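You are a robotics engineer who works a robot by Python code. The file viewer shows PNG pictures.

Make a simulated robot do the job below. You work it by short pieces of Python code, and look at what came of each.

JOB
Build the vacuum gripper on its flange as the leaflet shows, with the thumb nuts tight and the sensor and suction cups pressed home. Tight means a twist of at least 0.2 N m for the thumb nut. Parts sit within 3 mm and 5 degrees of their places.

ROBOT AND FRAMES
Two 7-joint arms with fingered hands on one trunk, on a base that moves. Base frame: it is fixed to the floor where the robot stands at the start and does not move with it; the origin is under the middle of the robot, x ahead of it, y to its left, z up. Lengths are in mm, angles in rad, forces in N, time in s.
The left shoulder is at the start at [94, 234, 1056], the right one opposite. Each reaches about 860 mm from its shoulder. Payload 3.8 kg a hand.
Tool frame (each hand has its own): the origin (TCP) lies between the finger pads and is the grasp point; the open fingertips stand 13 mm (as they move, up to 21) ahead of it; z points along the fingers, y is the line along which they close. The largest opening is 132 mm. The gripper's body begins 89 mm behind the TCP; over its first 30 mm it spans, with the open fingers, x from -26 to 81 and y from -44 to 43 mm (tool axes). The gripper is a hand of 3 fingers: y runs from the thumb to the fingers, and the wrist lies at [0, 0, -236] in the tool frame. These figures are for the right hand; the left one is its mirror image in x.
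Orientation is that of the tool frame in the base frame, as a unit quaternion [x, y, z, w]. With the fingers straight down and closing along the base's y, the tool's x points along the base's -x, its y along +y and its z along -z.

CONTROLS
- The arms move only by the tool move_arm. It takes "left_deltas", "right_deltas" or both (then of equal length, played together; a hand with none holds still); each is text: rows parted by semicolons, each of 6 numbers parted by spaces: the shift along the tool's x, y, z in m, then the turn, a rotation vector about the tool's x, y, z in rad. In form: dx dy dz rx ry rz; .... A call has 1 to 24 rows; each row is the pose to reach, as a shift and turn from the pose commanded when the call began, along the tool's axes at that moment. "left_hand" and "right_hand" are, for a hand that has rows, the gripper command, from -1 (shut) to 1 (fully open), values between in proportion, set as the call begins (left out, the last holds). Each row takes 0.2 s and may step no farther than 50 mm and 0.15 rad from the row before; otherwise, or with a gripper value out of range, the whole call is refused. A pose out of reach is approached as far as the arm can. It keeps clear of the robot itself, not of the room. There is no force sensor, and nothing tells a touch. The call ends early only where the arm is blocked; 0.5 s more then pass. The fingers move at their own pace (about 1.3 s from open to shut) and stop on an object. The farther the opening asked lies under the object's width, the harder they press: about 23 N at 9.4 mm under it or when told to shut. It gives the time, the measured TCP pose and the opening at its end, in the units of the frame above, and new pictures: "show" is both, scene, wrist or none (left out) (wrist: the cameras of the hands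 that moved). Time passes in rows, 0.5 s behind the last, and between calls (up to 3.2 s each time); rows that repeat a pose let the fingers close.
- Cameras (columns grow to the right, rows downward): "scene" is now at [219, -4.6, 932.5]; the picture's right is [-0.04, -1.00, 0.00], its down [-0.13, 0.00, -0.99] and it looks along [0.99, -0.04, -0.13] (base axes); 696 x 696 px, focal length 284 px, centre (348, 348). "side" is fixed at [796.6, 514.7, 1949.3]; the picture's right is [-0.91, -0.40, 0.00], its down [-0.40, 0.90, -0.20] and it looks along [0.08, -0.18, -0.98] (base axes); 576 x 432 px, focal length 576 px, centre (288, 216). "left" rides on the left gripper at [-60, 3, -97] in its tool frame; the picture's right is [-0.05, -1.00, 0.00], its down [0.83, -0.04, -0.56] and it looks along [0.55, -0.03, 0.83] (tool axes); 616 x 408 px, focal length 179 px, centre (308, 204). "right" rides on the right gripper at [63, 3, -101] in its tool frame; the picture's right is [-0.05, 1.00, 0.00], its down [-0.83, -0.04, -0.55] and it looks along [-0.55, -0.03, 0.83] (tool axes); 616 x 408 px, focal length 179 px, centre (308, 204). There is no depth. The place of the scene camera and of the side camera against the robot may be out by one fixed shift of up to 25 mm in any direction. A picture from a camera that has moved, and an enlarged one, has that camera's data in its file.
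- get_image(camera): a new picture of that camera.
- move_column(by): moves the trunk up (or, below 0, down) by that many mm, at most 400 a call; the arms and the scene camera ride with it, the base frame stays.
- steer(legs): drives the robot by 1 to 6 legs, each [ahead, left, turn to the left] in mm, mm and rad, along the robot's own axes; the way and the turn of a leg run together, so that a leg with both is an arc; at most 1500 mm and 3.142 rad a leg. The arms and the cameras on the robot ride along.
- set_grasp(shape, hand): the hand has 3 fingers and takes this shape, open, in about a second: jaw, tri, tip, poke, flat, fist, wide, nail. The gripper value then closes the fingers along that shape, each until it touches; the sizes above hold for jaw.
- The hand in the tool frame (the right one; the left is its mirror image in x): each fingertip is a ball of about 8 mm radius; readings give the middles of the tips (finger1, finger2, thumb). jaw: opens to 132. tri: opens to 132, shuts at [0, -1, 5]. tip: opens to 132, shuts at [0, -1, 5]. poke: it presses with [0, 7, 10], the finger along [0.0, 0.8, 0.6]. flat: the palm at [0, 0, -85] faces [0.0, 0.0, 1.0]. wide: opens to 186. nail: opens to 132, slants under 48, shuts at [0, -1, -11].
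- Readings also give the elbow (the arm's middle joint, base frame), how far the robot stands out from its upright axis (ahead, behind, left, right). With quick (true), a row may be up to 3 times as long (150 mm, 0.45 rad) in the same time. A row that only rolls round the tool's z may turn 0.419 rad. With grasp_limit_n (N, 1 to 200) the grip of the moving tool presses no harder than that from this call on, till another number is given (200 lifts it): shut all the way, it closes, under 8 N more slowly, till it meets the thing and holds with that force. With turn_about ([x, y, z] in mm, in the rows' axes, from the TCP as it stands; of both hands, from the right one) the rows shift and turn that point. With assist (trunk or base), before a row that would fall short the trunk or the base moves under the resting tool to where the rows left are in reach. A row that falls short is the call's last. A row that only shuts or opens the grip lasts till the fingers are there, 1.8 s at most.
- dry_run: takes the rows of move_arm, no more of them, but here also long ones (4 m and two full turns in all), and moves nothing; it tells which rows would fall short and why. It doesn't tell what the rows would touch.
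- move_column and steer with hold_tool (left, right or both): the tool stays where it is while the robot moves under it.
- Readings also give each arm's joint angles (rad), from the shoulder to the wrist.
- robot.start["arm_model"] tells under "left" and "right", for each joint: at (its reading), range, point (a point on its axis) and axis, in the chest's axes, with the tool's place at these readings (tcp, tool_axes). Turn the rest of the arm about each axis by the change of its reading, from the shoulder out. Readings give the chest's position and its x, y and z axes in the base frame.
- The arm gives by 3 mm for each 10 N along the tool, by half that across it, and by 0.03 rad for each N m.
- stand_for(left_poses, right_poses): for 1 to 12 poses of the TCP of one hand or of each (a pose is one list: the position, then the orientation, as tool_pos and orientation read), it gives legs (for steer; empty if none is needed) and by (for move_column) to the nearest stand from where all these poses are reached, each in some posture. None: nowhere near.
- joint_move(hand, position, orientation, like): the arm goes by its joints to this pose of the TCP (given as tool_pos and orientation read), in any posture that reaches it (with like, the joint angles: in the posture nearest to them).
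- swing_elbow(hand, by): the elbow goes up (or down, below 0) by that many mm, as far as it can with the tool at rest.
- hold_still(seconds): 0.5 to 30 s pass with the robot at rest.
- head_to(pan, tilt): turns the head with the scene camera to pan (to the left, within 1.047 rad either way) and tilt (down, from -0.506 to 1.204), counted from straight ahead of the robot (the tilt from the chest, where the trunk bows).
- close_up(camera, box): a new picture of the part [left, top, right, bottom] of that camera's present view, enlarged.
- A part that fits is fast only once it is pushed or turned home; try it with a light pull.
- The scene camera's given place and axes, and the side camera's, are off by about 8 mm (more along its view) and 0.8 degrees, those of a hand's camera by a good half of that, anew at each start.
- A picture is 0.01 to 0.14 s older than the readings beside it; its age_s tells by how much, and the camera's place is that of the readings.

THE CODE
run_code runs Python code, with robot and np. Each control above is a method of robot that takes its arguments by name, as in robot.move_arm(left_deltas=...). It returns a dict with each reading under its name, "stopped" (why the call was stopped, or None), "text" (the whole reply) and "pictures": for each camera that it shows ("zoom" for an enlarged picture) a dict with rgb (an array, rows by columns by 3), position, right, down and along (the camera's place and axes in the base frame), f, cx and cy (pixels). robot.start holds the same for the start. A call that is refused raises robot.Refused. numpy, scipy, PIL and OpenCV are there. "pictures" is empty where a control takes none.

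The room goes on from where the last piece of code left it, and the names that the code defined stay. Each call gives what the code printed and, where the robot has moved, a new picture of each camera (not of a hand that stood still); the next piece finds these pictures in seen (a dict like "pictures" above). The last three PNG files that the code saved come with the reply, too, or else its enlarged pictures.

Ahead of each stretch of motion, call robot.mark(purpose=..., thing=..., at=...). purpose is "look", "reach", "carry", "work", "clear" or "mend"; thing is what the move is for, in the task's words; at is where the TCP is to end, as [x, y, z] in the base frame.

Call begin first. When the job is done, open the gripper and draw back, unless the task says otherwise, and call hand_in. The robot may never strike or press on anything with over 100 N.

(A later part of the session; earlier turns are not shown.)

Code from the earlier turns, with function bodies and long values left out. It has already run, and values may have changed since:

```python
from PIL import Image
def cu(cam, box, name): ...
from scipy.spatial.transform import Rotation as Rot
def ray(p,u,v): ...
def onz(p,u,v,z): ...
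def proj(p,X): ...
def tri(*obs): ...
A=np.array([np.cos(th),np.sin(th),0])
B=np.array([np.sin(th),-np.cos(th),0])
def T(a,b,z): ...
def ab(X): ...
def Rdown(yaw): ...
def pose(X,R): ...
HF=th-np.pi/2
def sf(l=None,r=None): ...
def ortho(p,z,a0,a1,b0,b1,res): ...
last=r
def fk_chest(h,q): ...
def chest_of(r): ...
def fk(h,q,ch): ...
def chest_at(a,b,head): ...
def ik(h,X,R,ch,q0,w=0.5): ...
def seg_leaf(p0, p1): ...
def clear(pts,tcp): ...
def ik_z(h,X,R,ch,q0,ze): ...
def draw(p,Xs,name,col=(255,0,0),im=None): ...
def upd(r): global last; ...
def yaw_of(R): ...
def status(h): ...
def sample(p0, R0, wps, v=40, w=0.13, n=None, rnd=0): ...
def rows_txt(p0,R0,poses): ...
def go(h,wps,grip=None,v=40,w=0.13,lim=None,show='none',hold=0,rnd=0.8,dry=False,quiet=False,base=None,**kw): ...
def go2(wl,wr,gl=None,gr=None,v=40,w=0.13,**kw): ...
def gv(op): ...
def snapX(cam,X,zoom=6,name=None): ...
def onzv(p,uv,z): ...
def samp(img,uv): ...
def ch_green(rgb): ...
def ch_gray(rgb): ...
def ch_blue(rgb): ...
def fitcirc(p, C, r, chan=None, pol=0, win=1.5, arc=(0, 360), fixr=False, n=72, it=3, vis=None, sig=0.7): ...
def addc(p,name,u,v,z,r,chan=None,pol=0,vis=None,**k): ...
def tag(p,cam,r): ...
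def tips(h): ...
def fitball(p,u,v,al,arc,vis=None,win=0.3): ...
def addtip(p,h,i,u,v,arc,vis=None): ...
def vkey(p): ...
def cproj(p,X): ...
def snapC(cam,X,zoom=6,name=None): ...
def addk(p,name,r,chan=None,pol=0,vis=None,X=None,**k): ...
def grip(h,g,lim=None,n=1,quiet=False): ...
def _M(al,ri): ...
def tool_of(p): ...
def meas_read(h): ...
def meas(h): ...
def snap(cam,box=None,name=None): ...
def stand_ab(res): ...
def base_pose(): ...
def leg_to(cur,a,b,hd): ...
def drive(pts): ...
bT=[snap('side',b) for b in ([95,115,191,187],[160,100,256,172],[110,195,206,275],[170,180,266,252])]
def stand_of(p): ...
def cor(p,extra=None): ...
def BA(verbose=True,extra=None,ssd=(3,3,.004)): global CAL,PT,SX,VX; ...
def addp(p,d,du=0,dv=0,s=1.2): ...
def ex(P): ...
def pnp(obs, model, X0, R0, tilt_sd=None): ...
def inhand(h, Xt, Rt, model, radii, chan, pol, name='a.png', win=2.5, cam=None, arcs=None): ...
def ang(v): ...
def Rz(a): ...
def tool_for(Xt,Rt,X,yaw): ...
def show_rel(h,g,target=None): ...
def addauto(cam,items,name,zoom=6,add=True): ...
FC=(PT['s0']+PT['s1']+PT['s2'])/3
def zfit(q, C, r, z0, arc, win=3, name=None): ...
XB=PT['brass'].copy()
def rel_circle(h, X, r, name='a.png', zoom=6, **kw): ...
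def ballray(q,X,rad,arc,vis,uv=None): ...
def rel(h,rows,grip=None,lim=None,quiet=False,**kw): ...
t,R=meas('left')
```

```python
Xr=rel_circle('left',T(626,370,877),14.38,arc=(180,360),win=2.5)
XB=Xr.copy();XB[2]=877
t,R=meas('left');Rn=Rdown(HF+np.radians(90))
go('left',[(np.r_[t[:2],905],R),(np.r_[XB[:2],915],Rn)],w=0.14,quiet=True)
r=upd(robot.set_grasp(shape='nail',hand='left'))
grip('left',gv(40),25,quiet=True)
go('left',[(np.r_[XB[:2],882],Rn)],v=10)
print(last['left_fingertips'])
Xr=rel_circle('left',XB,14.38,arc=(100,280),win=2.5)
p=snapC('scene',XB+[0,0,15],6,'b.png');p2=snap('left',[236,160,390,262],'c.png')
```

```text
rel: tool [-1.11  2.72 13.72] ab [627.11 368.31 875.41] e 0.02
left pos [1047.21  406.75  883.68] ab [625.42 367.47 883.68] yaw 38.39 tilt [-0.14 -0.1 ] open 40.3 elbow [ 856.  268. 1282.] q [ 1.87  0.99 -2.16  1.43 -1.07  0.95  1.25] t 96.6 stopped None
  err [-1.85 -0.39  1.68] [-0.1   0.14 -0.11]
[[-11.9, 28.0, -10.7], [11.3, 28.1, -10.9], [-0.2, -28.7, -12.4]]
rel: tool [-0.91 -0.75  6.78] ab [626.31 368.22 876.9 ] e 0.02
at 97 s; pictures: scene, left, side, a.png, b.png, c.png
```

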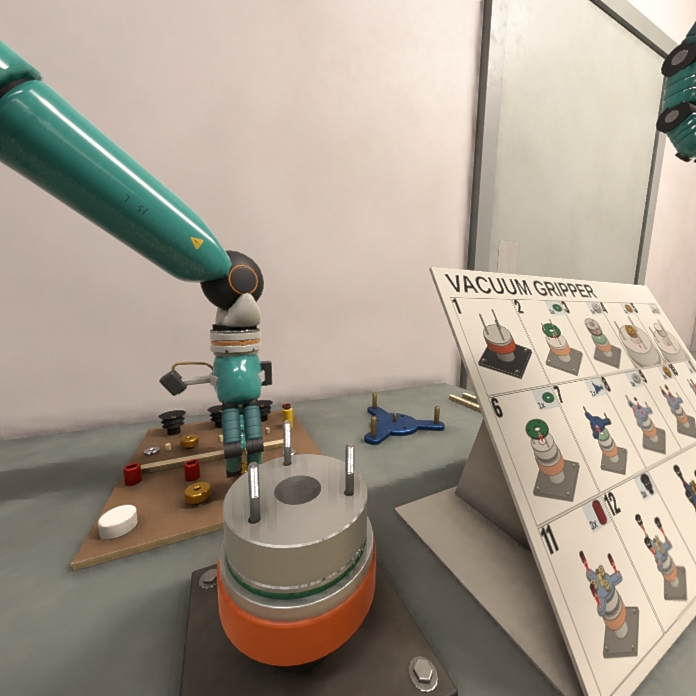

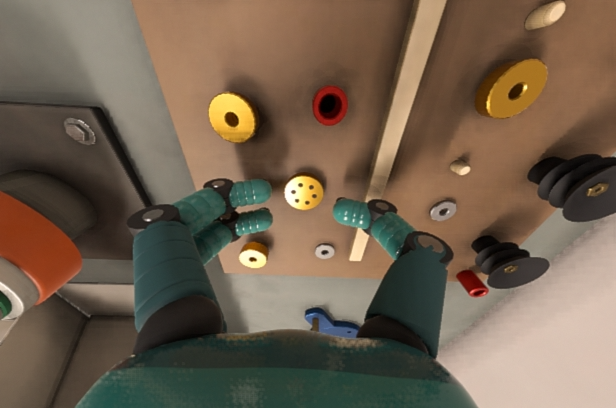

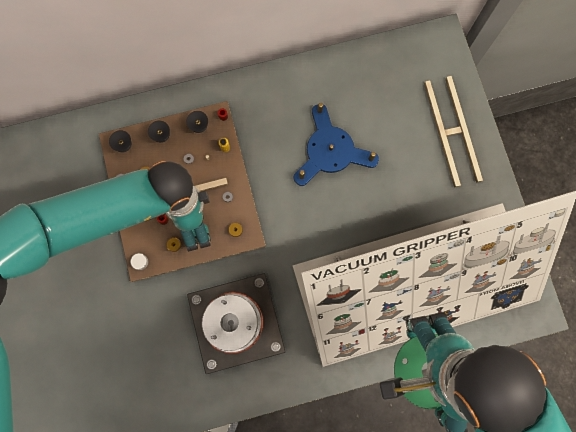

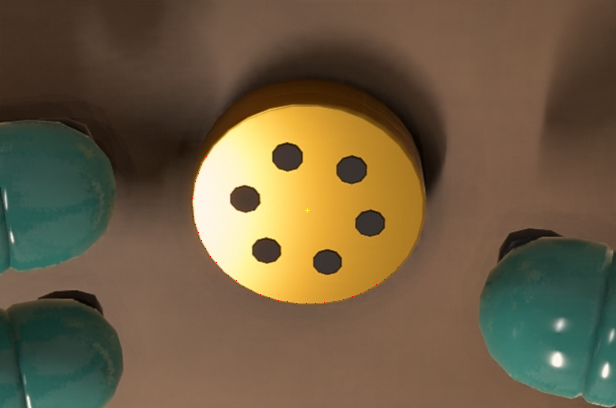

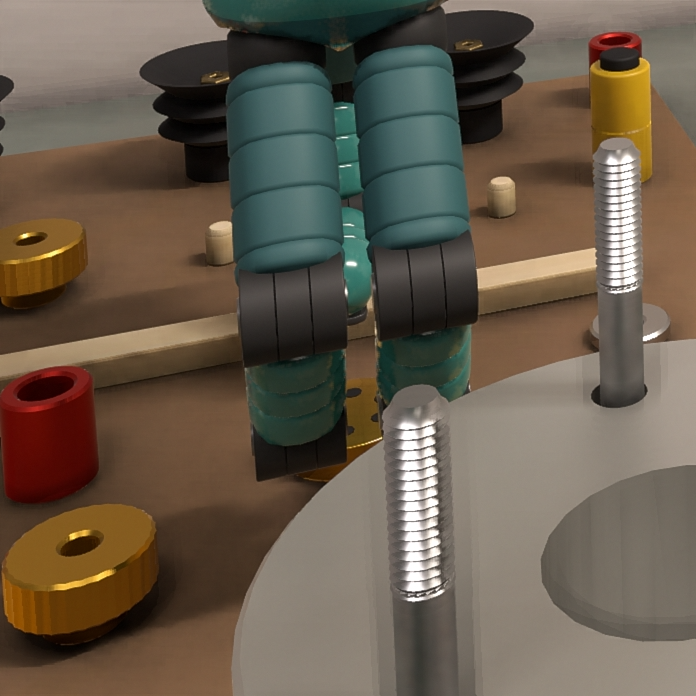

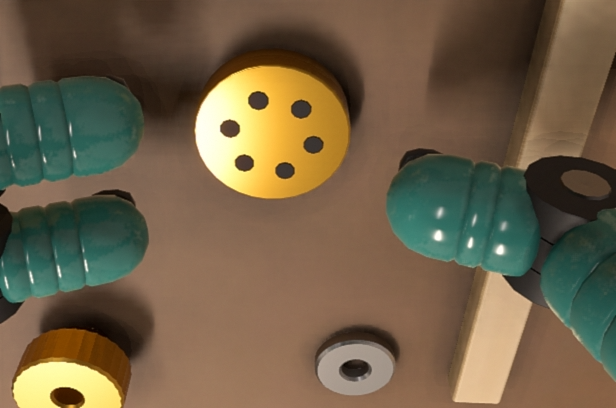

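```python
rel('left',[[-0.5,-0.4,8],[-0.9,-0.7,14],[-0.9,-0.7,16.5]])
Xr=rel_circle('left',XB,14.38,arc=(120,240),win=2.5)
grip('left',-1,5)
p=snapC('scene',XB+[0,0,15],6,'b.png');p2=snap('left',[256,165,359,233],'c.png')
```

```text
left pos [1050.54  406.22  868.34] ab [627.69 369.95 868.34] yaw 38.39 tilt [ 0.46 -0.29] open 40.2 elbow [ 851.  268. 1275.] q [ 1.86  0.97 -2.19  1.41 -1.06  0.91  1.25] t 97.5 stopped None
  tips [[-11.9, 28.0, -10.7], [11.3, 28.1, -10.9], [-0.2, -28.7, -12.4]]
rel: tool [ 0.02  0.51 -7.84] ab [627.65 369.37 876.17] e 0.02
left pos [1050.04  406.34  868.03] ab [627.37 369.55 868.03] yaw 38.38 tilt [ 0.29 -0.23] open 20.2 elbow [ 851.  267. 1276.] q [ 1.85  0.97 -2.19  1.41 -1.06  0.92  1.25] t 99.0 stopped None
  tips [[-12.1, 16.3, -10.4], [12.6, 15.8, -11.2], [0.2, -22.0, -11.7]]
at 99 s; pictures: scene, left, side, a.png, b.png, c.png
```

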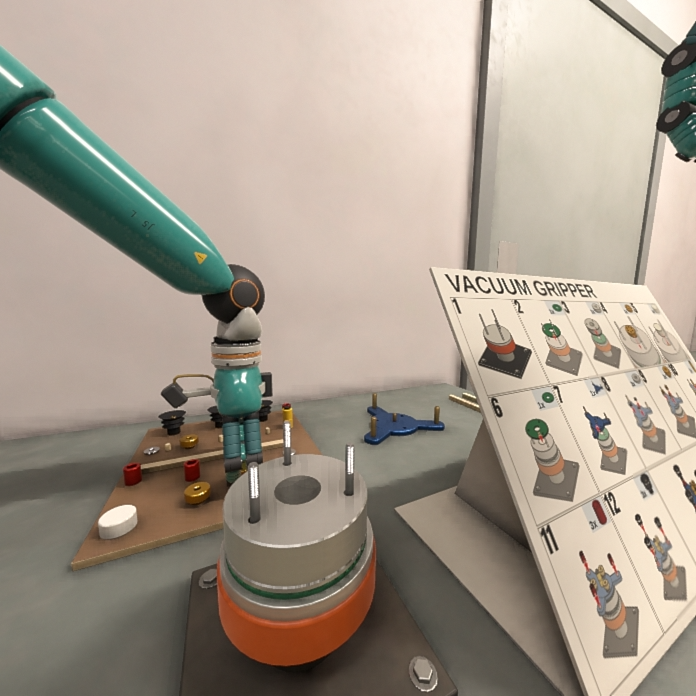

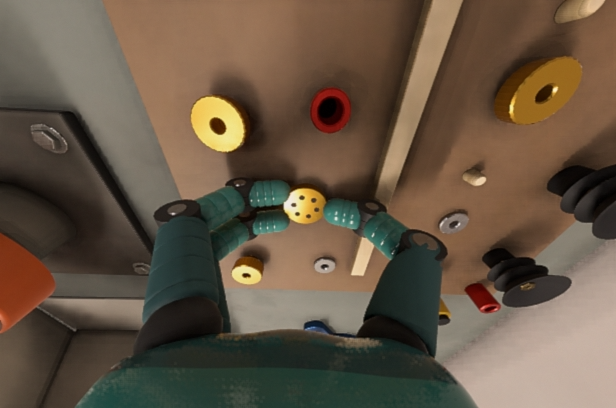

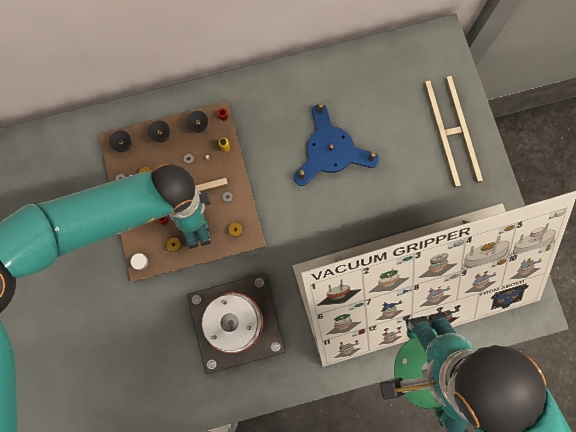

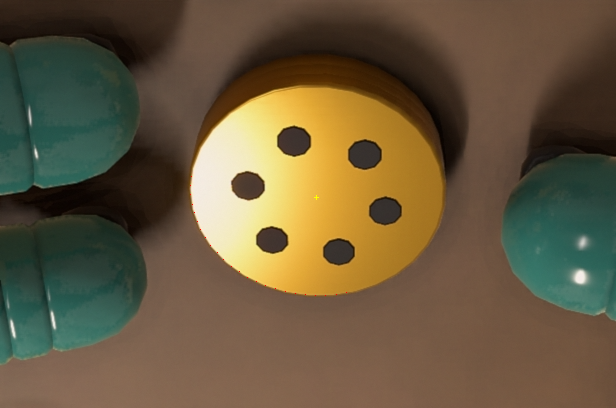

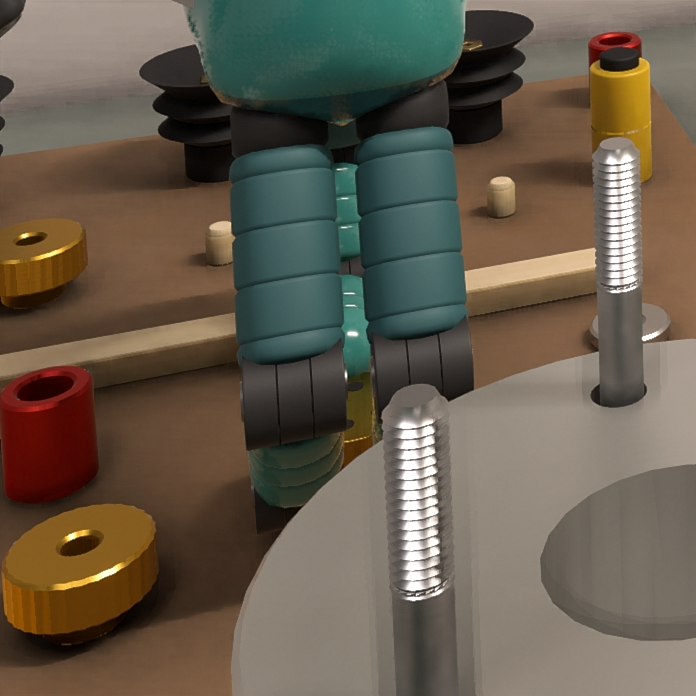

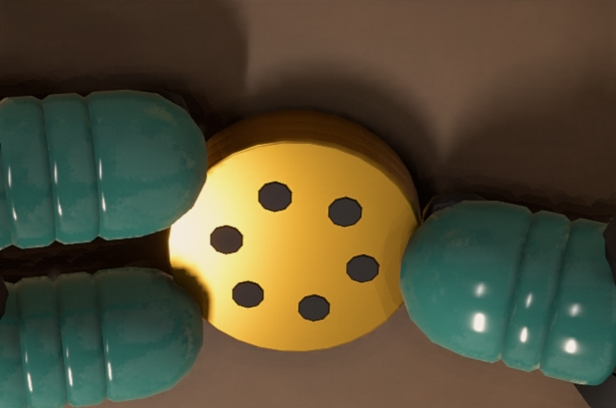

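```python
rel('left',[[0,0,-6],[0,0,-14]])
p=snapC('scene',XB+[0,0,15],6,'b.png');p2=snap('left',[256,165,359,233],'c.png')
```

```text
left pos [1051.2   405.8   880.56] ab [627.95 370.69 880.56] yaw 38.44 tilt [ 0.37 -0.22] open 18.8 elbow [ 855.  269. 1282.] q [ 1.88  0.98 -2.18  1.41 -1.05  0.94  1.25] t 99.8 stopped None
  tips [[-11.3, 15.5, -10.3], [12.1, 16.5, -10.7], [0.2, -22.0, -11.7]]
at 100 s; pictures: scene, left, side, b.png, c.png
```

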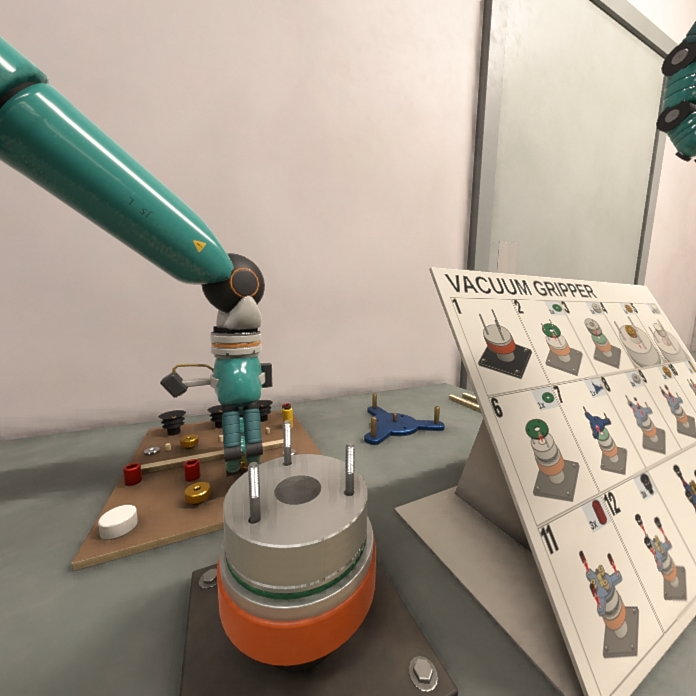

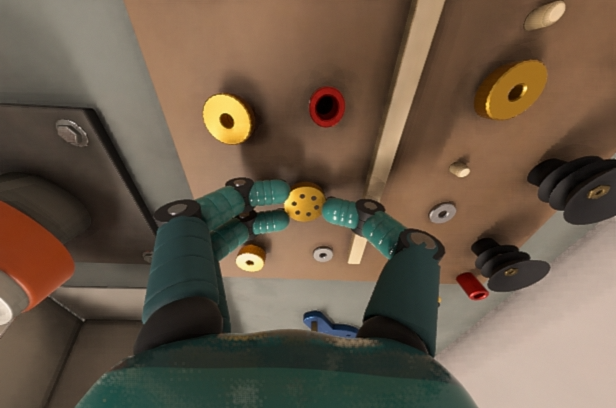

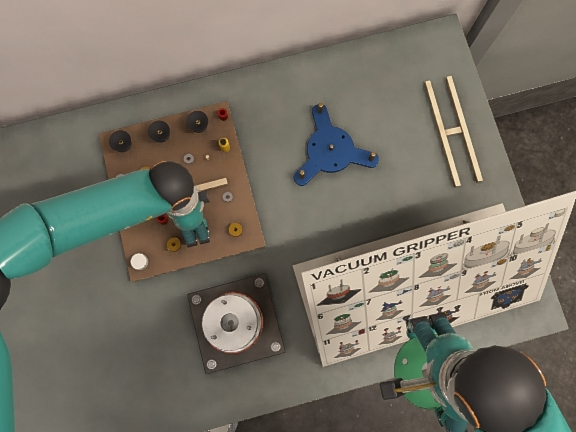

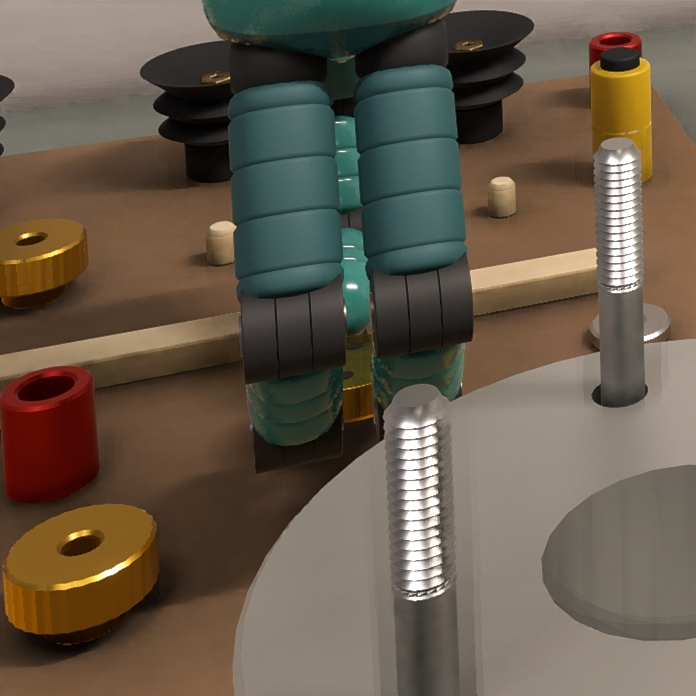

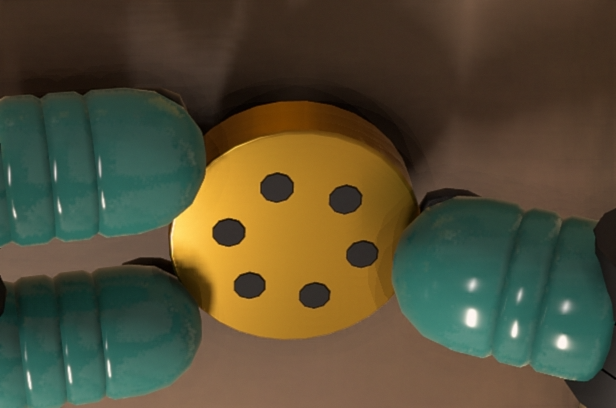

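```python
q=cor(bT[2]);Hs=[fitcirc(q,onz(q,u+.5,v-432+.5,877),1.9,win=0.8)[0] for u,v in [(490,529),(511,537),(515,559),(497,573),(475,566),(472,544)]]
Hs=np.array(Hs);print(np.linalg.norm(Hs-Hs.mean(0),axis=1))
RH=np.linalg.norm(Hs-Hs.mean(0),axis=1).mean()
def brass_pose(p,uvs,z):
    q=cor(p);Cs=[]
    for u,v in uvs:
        C,rr,e=fitcirc(q,onz(q,u,v,z),1.9,ch_gray,1,win=1.0);Cs.append(C)
    Cs=np.array(Cs);c=Cs.mean(0);an=np.array([ang(x-c) for x in Cs]);k=np.round((an-an[0])/(np.pi/3))
    model=np.c_[RH*np.cos(k*np.pi/3),RH*np.sin(k*np.pi/3),0*k]
    X,R,e=pnp([(q,*proj(q,C)) for C in Cs],model,c,Rz(an[0]))
    t,Rt=tool_of(p);print('tool',Rt.inv().apply(X-t),'ab',ab(X),'tilt(base)',np.degrees(R.apply([0,0,1])[:2]),'e %.3f'%e)
    return Rt.inv().apply(X-t),Rt.inv()*R
UVB=[(277,187),(345,199),(362,254),(314,295),(249,285),(229,232)]
bp=brass_pose(p2,UVB,887)
```

```text
[8.02 8.01 8.01 8.   8.07 7.99]
tool [ 0.42 -2.31 -6.56] ab [627.51 372.96 887.13] tilt(base) [ 3.11 -4.41] e 0.007
at 100 s; pictures: none, as the robot has not moved
```

```python
o=addauto('scene',[('bore',FC+[0,0,-33.3],15.4,dict(win=1.5))]+[(k,PT[k],2.0,dict(win=0.7,fixr=True)) for k in ['s0','s1','s2']],'a.png',add=False)
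BORE=o['bore'];print(ab(BORE))
def level_R(Rpart,yaw):
    # hand orientation near Rdown(yaw) that makes the held part level
    R=Rdown(yaw);n=(R*Rpart).apply([0,0,1]);ax=np.cross(n,[0,0,1]);s=np.linalg.norm(ax)
    return Rot.from_rotvec(ax/s*np.arcsin(s))*R if s>1e-9 else R
YS=ang(PT['s2']-BORE)-np.pi/2;print(np.degrees(YS))
Rp=level_R(bp[1],YS);tp=BORE+[0,0,53]-Rp.apply(bp[0])
robot.mark(purpose="carry",thing="brass disc",at=[BORE[0],BORE[1],972])
t,R=meas('left')
go('left',[(t+[0,0,50],R),(T(615,290,1030),Rdown(np.radians(5))),(tp+[0,0,14],Rp),(tp,Rp)],v=24,w=0.1)
print(last['left_fingertips'])
p=snapC('scene',BORE+[0,0,35],3,'b.png');p2=snap('left',[256,165,359,233],'c.png')
```

```text
scene bore d(ab) [ 0.54 -0.51] r 15.38 e 0.04
scene s0 d(ab) [-0.1   0.02] r 2.00 e 0.03
scene s1 d(ab) [-0.13 -0.02] r 2.00 e 0.03
scene s2 d(ab) [-0.09  0.02] r 2.00 e 0.03
[602.34 158.89 969.95]
-21.6613924881456
left pos [ 900.05  559.67 1015.38] ab [ 605.44  156.18 1015.38] yaw -21.67 tilt [-2.46 -5.51] open 18.4 elbow [ 883.  224. 1383.] q [ 2.24  1.07 -2.    2.14 -1.25  1.    0.97] t 103.4 stopped None
  err [-0.24  2.68 -0.81] [-0.19  0.18 -0.03]
[[-11.3, 15.5, -10.3], [12.1, 16.5, -10.7], [0.2, -22.0, -11.7]]
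at 103 s; pictures: scene, left, side, a.png, b.png, c.png
```

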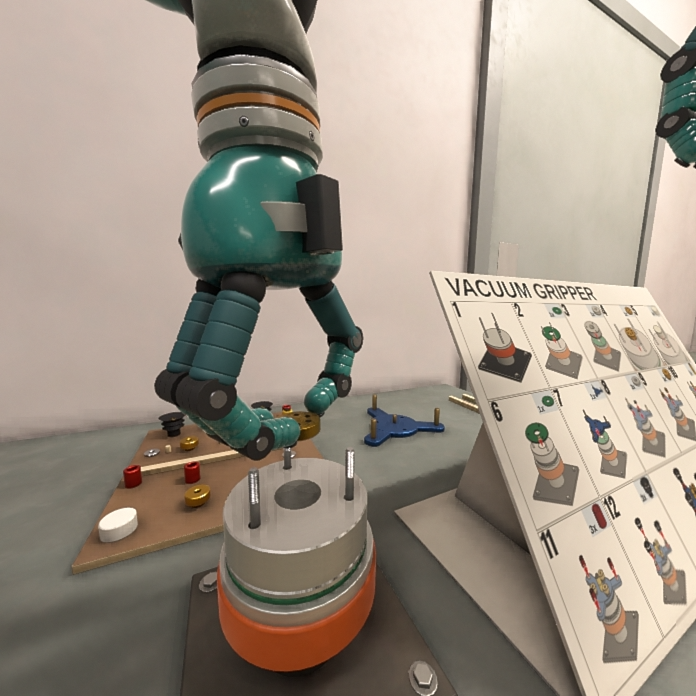

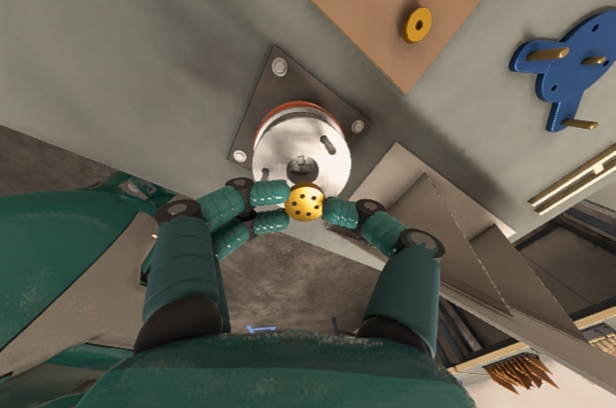

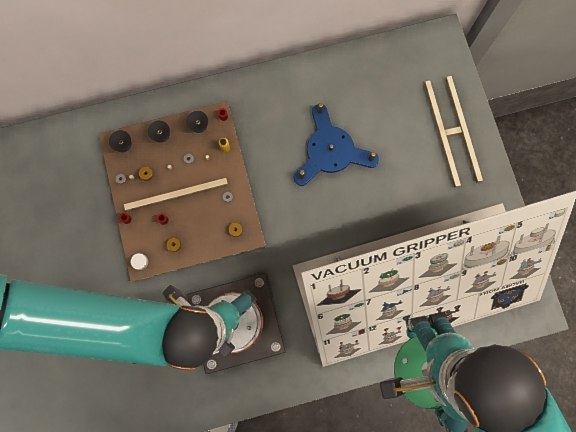

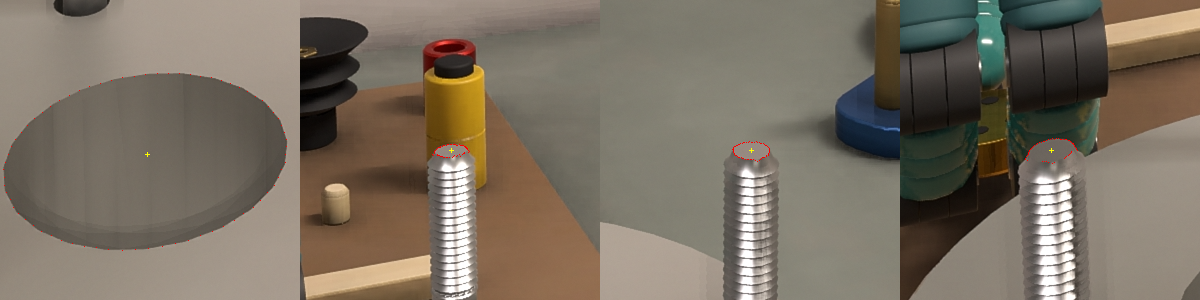

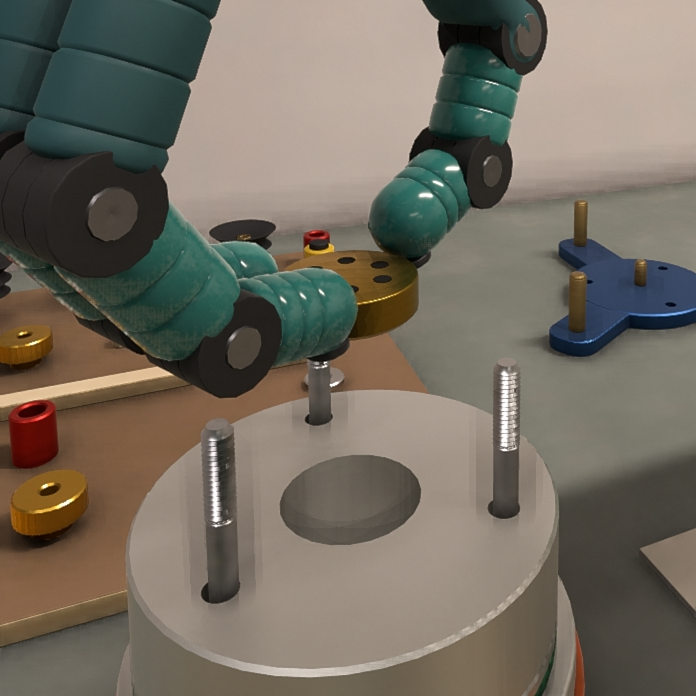

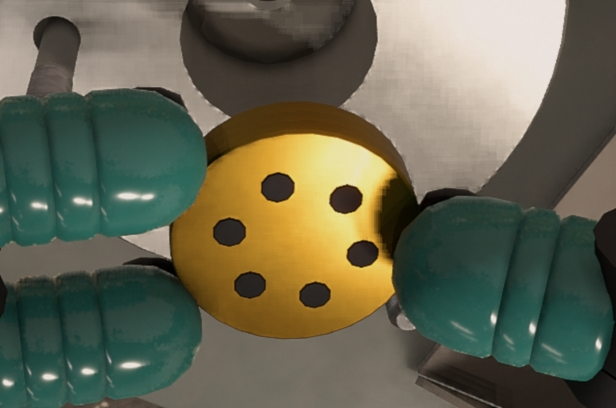

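```python
def true_offset(h,static,held,name='a.png'):
    # static: (X,r,kw) seen by the hand camera; held: (point in tool,r,kw) seen by the scene camera. returns true-minus-read translation
    t,R=meas(h);d=np.zeros(3)
    ph=[cor(snapC(h,X,6)) for X,r,kw in static];ps=[cor(snapC('scene',t+R.apply(x),6)) for x,r,kw in held]
    for it in range(3):
        Ms=[];bs=[];vis=[]
        for q,(X,r,kw) in zip(ph,static):
            v=q['rgb'].copy();kw=dict(kw);kw['win']=kw.get('win',1.5)*(1 if it==0 else .5);C,rr,e=fitcirc(q,X-d,r,vis=v,**kw)
            if C is None: continue
            n=(C-q['position']);n/=np.linalg.norm(n);M=np.eye(3)-np.outer(n,n);Ms.append(M);bs.append(M@(X-C));vis.append((v,proj(q,C)))
        for q,(x,r,kw) in zip(ps,held):
            X=t+R.apply(x);v=q['rgb'].copy();kw=dict(kw);kw['win']=kw.get('win',1.5)*(1 if it==0 else .5);C,rr,e=fitcirc(q,X+d,r,vis=v,**kw)
            if C is None: continue
            n=(C-q['position']);n/=np.linalg.norm(n);M=np.eye(3)-np.outer(n,n);Ms.append(M);bs.append(M@(C-X));vis.append((v,proj(q,C)))
        AA=np.vstack(Ms+[np.eye(3)*0.08]);bb=np.concatenate(bs+[np.zeros(3)]);d=np.linalg.lstsq(AA,bb,rcond=None)[0]
    print('offset',d,'ab',[round(d@A,2),round(d@B,2)],'res',[round(float(np.linalg.norm(M@d-b)),2) for M,b in zip(Ms,bs)])
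    ims=[]
    for v,(u0,v0) in vis:
        H,W=v.shape[:2];u0=int(np.clip(u0,150,W-150));v0=int(np.clip(v0,150,H-150));ims.append(v[v0-150:v0+150,u0-150:u0+150])
    Image.fromarray(np.hstack(ims)).save(name);return d
bp=brass_pose(p2,UVB,1022)
holes_t=[bp[0]+bp[1].apply([RH*np.cos(k*np.pi/3),RH*np.sin(k*np.pi/3),0]) for k in range(6)]
t,R=meas('left');print([ab(t+R.apply(x))[:2]-ab(t)[:2] for x in holes_t])
d=true_offset('left',[(BORE,15.4,dict(win=2,arc=(-150,90))),(PT['s0'],2.0,dict(win=1.5,fixr=True))],[(bp[0],14.38,dict(win=1.5,fixr=True,arc=(-170,-60,120,190)))])
```

```text
tool [ 0.43 -2.37 -6.47] ab [ 603.79  156.67 1022.06] tilt(base) [0.03 0.11] e 0.003
[array([4.34, 5.82]), array([ 5.96, -2.04]), array([-0.03, -7.37]), array([-7.64, -4.84]), array([-9.26,  3.01]), array([-3.27,  8.34])]
offset [-1.15 -0.25  0.29] ab [np.float64(-1.06), np.float64(-0.52)] res [0.15, 0.23, 0.1]
at 103 s; pictures: a.png
```

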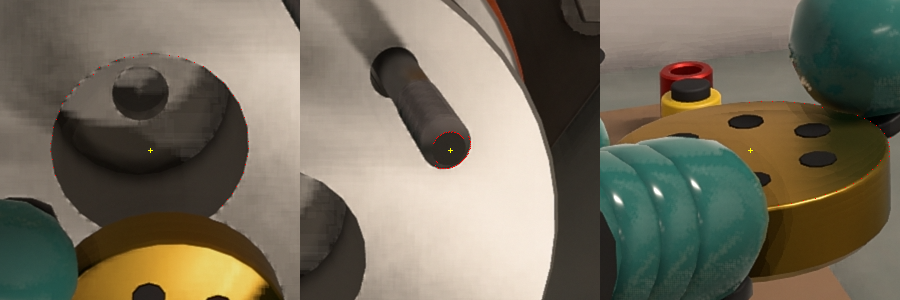

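```python
def move_part(h,xt,d,target,Rw=None,via=None,v=6,**k):
    t,R=meas(h);Rw=R if Rw is None else Rw
    tp=np.array(target)-Rw.apply(xt)-d
    return go(h,([(tp+[0,0,via],Rw)] if via else [])+[(tp,Rw)],v=v,rnd=0,**k)
move_part('left',bp[0],d,np.r_[BORE[:2],1010],Rp,via=8,v=5)
ST=[(BORE,15.4,dict(win=2,arc=(-120,70))),(PT['s0'],2.0,dict(win=1.5,fixr=True))]
HB=[(holes_t[i],1.9,dict(win=1.5,fixr=True,chan=ch_gray,pol=1)) for i in (4,5)]
d=true_offset('left',ST,HB)
t,R=meas('left');print('disc-bore',ab(t+R.apply(bp[0])+d)-ab(BORE))
p=snapC('scene',PT['s2'],4,'b.png');p2=snap('left',[205,150,359,252],'c.png')
```

```text
left pos [ 901.05  557.29 1005.06] ab [ 604.74  158.66 1005.06] yaw -21.65 tilt [-2.04 -5.35] open 18.4 elbow [ 879.  227. 1380.] q [ 2.22  1.06 -2.01  2.13 -1.27  0.99  0.97] t 104.5 stopped None
  err [-0.42 -0.01  2.03] [-0.02 -0.24  0.02]
offset [ 1.   -0.11 -0.25] ab [np.float64(0.71), np.float64(0.71)] res [0.13, 0.12, 0.02, 0.02]
disc-bore [ 1.42  0.95 41.54]
at 105 s; pictures: scene, left, side, a.png, b.png, c.png
```

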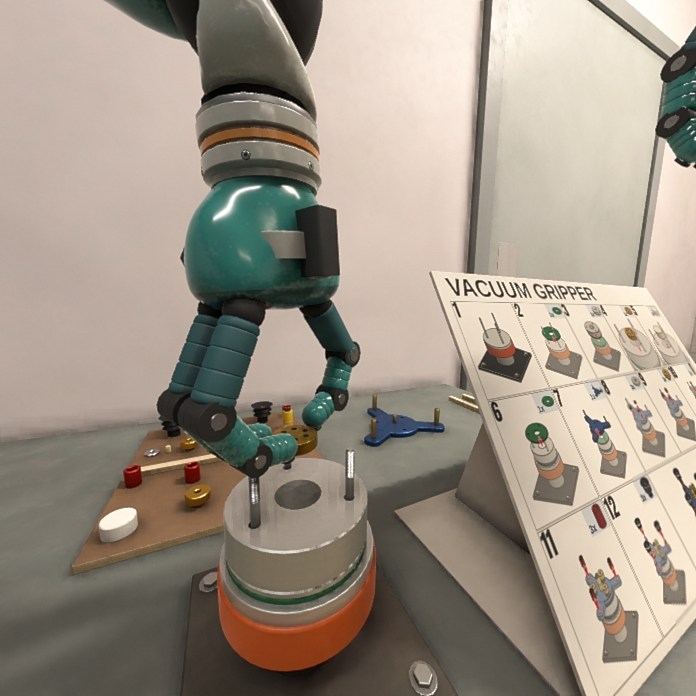

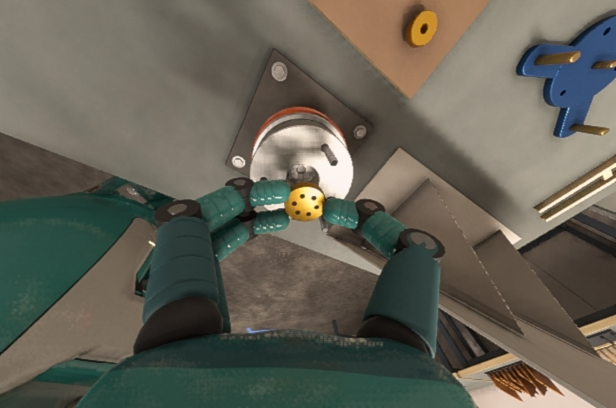

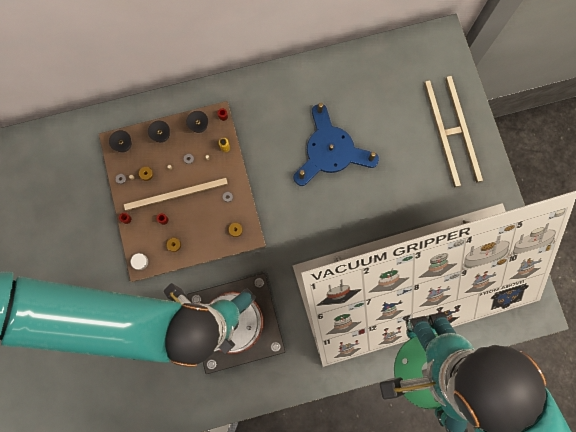

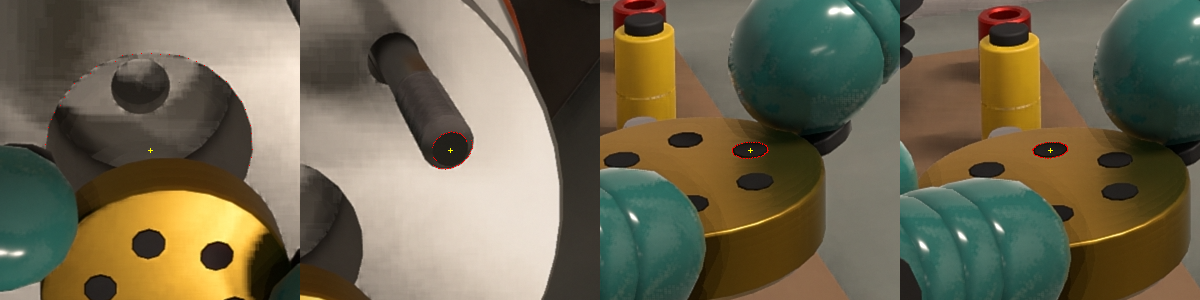

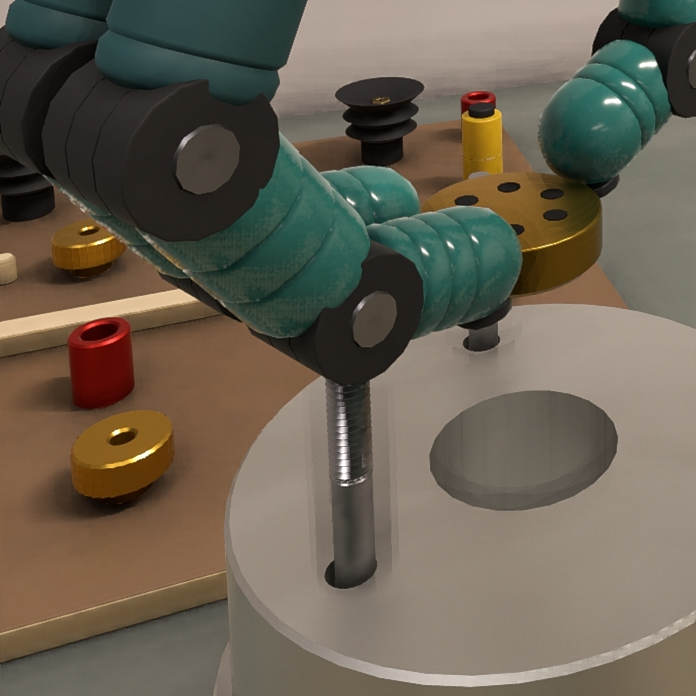

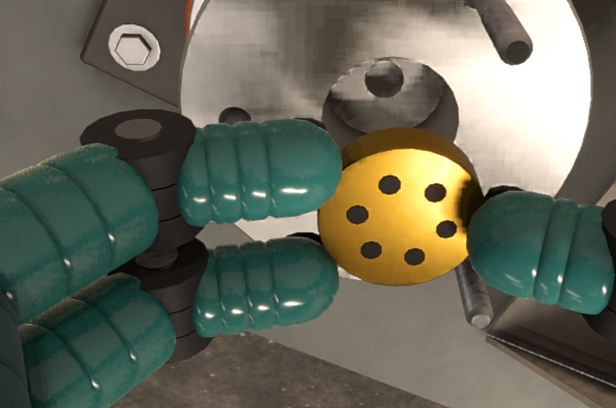

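```python
move_part('left',bp[0],d,np.r_[BORE[:2],1003.5],Rp,via=8,v=3)
ST=[(PT['s0'],2.0,dict(win=1.2,fixr=True))]
d=true_offset('left',ST,HB)
t,R=meas('left');print('disc-bore',ab(t+R.apply(bp[0])+d)-ab(BORE),last['left_fingertips'])
p2=snap('left',[256,165,359,233],'c.png');bp_=brass_pose(p2,UVB,1003)
p=snapC('scene',PT['s2'],4,'b.png')
```

```text
left pos [900.17 555.56 996.24] ab [602.98 159.47 996.24] yaw -21.64 tilt [-2.51 -5.44] open 19.2 elbow [ 875.  227. 1376.] q [ 2.2   1.05 -2.01  2.13 -1.3   0.96  0.99] t 105.8 stopped None
  err [ 0.85 -1.6  -0.83] [-0.12  0.23 -0.  ]
offset [-0.33  0.19 -0.21] ab [np.float64(-0.14), np.float64(-0.36)] res [0.62, 0.25, 0.38]
disc-bore [-1.15  0.72 32.77] [[-11.5, 14.6, -12.3], [11.5, 15.9, -11.5], [-0.4, -23.0, -10.6]]
tool [ -4.2   -3.33 -13.17] ab [ 603.43  164.14 1009.66] tilt(base) [-7.57 -3.95] e 0.818
at 106 s; pictures: scene, left, side, a.png, c.png, b.png
```

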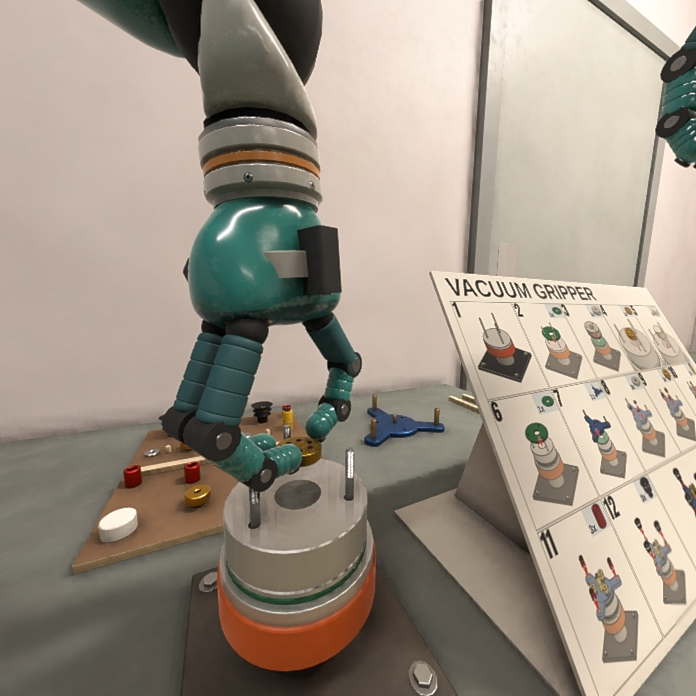

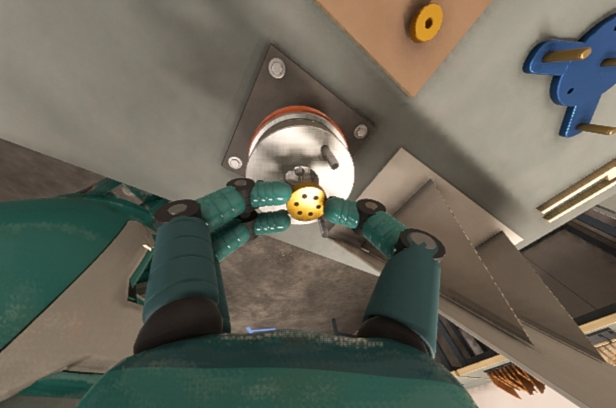

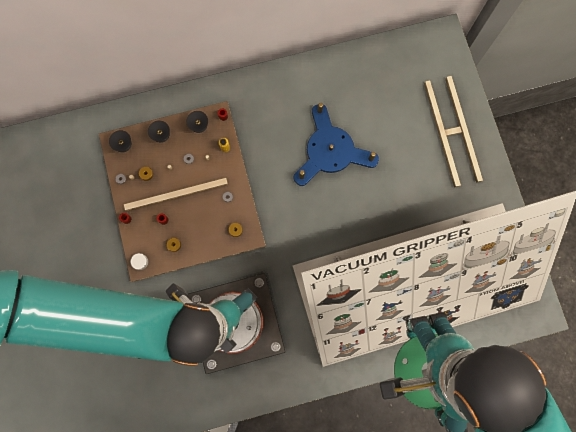

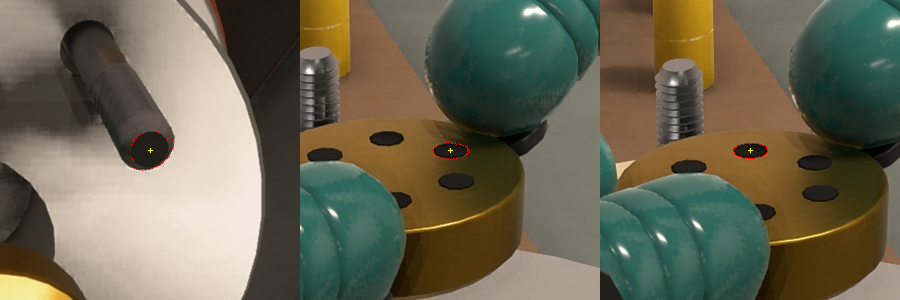

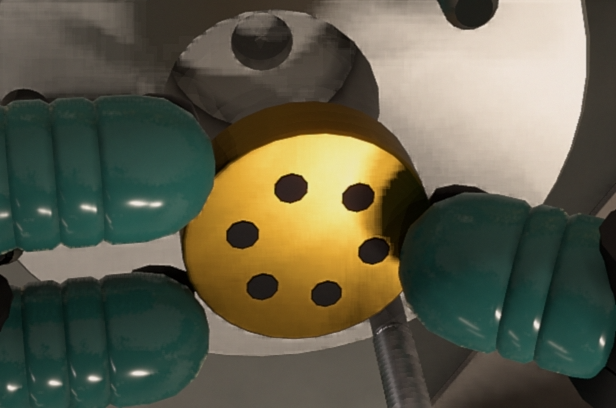

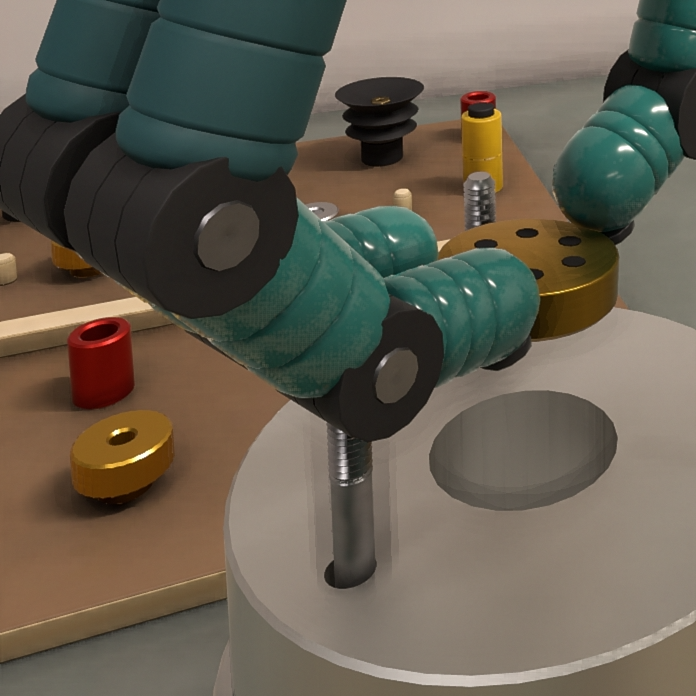

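```python
def brass_track(uvs):
    global bp,holes_t,UVB,HB
    p2=snap('left',[256,165,359,233],'c.png');t,R=tool_of(p2)
    bp=brass_pose(p2,uvs,(t+R.apply([0,-2.3,-6.5]))[2])
    holes_t=[bp[0]+bp[1].apply([RH*np.cos(k*np.pi/3),RH*np.sin(k*np.pi/3),0]) for k in range(6)]
    UVB=[tuple(cproj(p2,t+R.apply(holes_t[-k]))) for k in range(6)]
    HB=[(holes_t[i],1.9,dict(win=1.5,fixr=True,chan=ch_gray,pol=1)) for i in (4,5)]
brass_track([(290,188),(358,197),(373,251),(326,293),(262,287),(242,235)]);print(np.round(UVB))
d=true_offset('left',ST,HB)
t,R=meas('left');print('disc-bore',ab(t+R.apply(bp[0])+d)-ab(BORE))
```

```text
tool [ 0.45 -3.81 -6.28] ab [ 600.06  160.66 1002.89] tilt(base) [-1.65 -3.97] e 0.006
[[291. 188.]
 [358. 198.]
 [374. 251.]
 [326. 294.]
 [262. 287.]
 [243. 235.]]
offset [0.36 0.59 0.05] ab [np.float64(0.65), np.float64(-0.24)] res [0.02, 0.01, 0.01]
disc-bore [-1.64  1.54 32.99]
at 106 s; pictures: c.png, a.png
```

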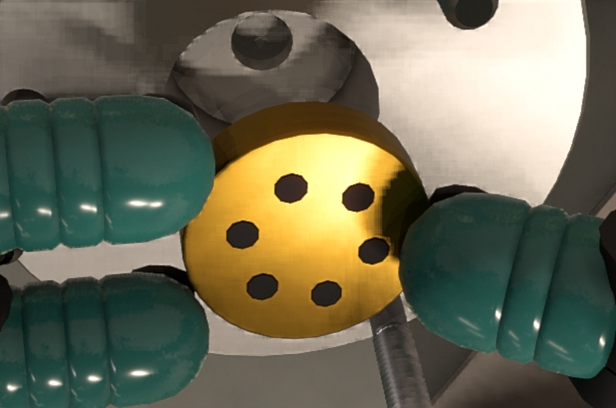

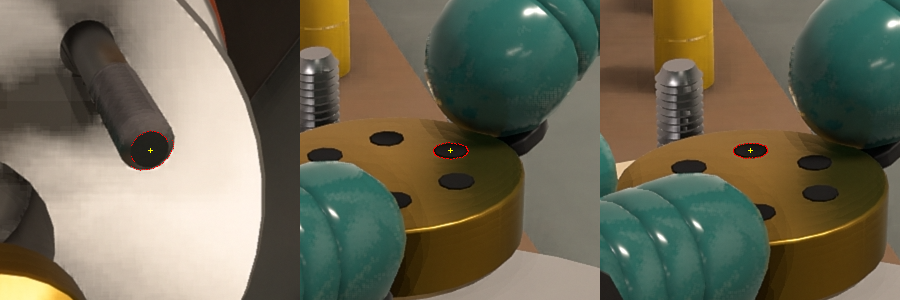

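```python
move_part('left',bp[0],d,np.r_[BORE[:2],990],Rp,via=9,v=3)
print(last['left_fingertips'])
p2=snap('left',[256,165,359,233],'c.png')
p=snapC('scene',BORE+[0,0,12],4,'b.png')
```

```text
left pos [900.06 557.43 981.29] ab [604.05 157.94 981.29] yaw -21.65 tilt [-2.28 -4.93] open 18.4 elbow [ 867.  231. 1369.] q [ 2.17  1.03 -2.02  2.13 -1.33  0.95  1.01] t 107.3 stopped None
  err [-0.46 -0.38 -2.03] [ 0.39 -0.   -0.01]
[[-12.0, 16.2, -11.0], [12.1, 16.7, -11.1], [0.1, -22.7, -11.6]]
at 107 s; pictures: scene, left, side, c.png, b.png
```

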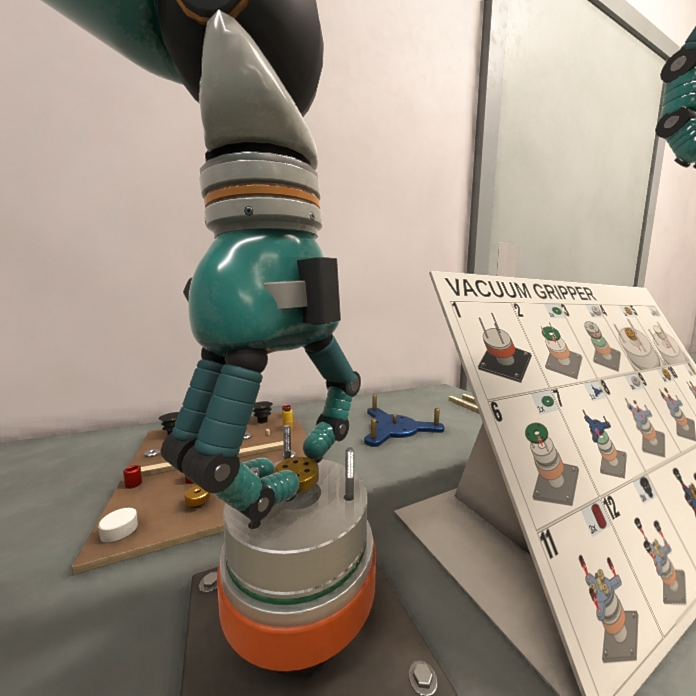

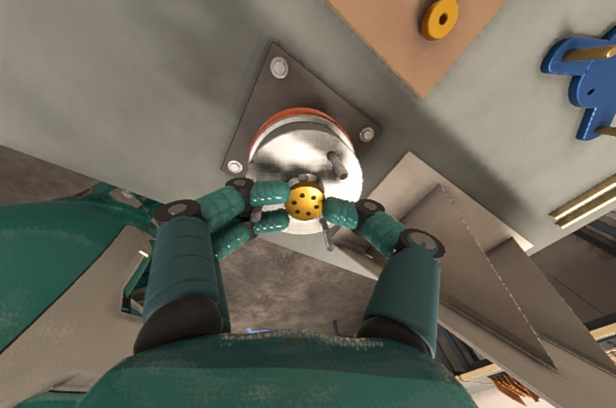

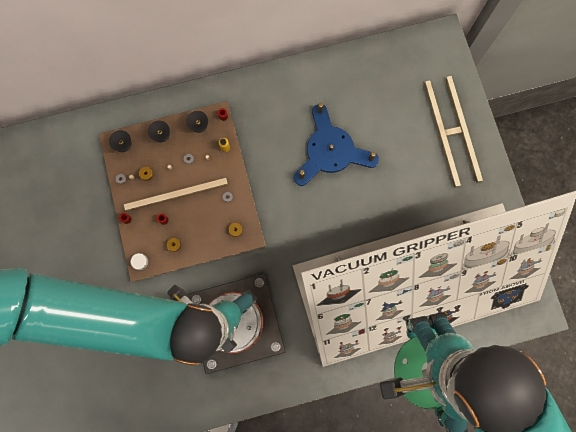

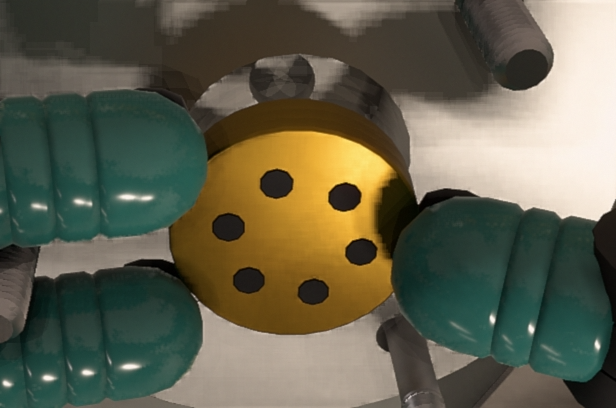

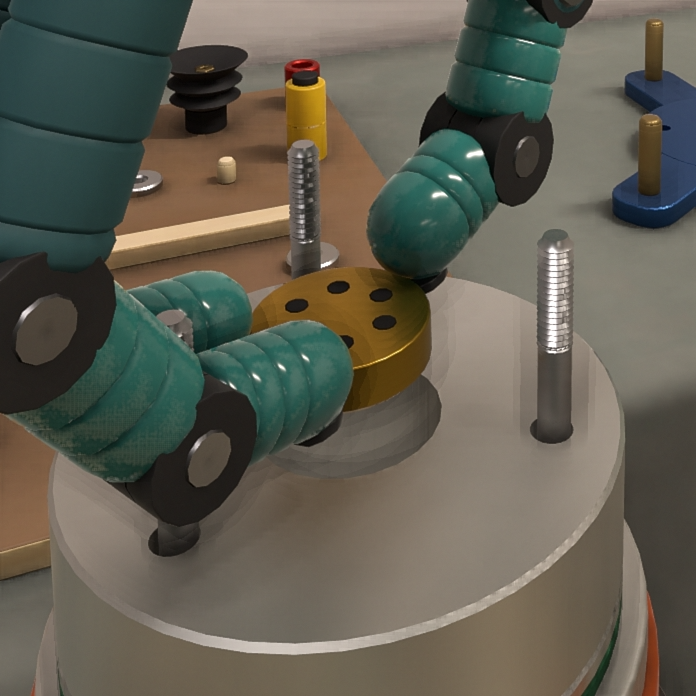

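```python
brass_track([(276,184),(344,197),(360,252),(313,292),(248,280),(228,227)])
d=true_offset('left',ST,HB)
t,R=meas('left');print('disc-bore',ab(t+R.apply(bp[0])+d)-ab(BORE))
move_part('left',bp[0],d,BORE+[0,0,10],meas('left')[1],v=3)
brass_track(UVB)
d=true_offset('left',ST,HB)
t,R=meas('left');print('disc-bore',ab(t+R.apply(bp[0])+d)-ab(BORE))
p=snapC('scene',BORE+[0,0,5],5,'b.png')
```

```text
tool [ 0.48 -2.21 -5.72] ab [602.39 158.37 987.2 ] tilt(base) [0.47 1.55] e 0.004
offset [ 0.03  0.06 -0.24] ab [np.float64(0.06), np.float64(-0.03)] res [0.45, 1.0, 0.68]
disc-bore [ 0.1  -0.54 17.01]
left pos [900.39 558.63 975.86] ab [605.06 157.21 975.86] yaw -21.74 tilt [-2.34 -4.87] open 18.4 elbow [ 864.  233. 1371.] q [ 2.2   1.02 -2.06  2.14 -1.33  0.92  1.02] t 108.6 stopped None
  err [0.08 1.69 1.58] [ 0.06  0.05 -0.1 ]
tool [ 0.48 -2.18 -5.7 ] ab [603.42 157.63 981.75] tilt(base) [0.53 1.52] e 0.003
offset [ 0.43 -0.01 -0.37] ab [np.float64(0.33), np.float64(0.28)] res [0.09, 0.04, 0.05]
disc-bore [ 1.41 -0.98 11.43]
at 109 s; pictures: scene, left, side, c.png, a.png, b.png
```

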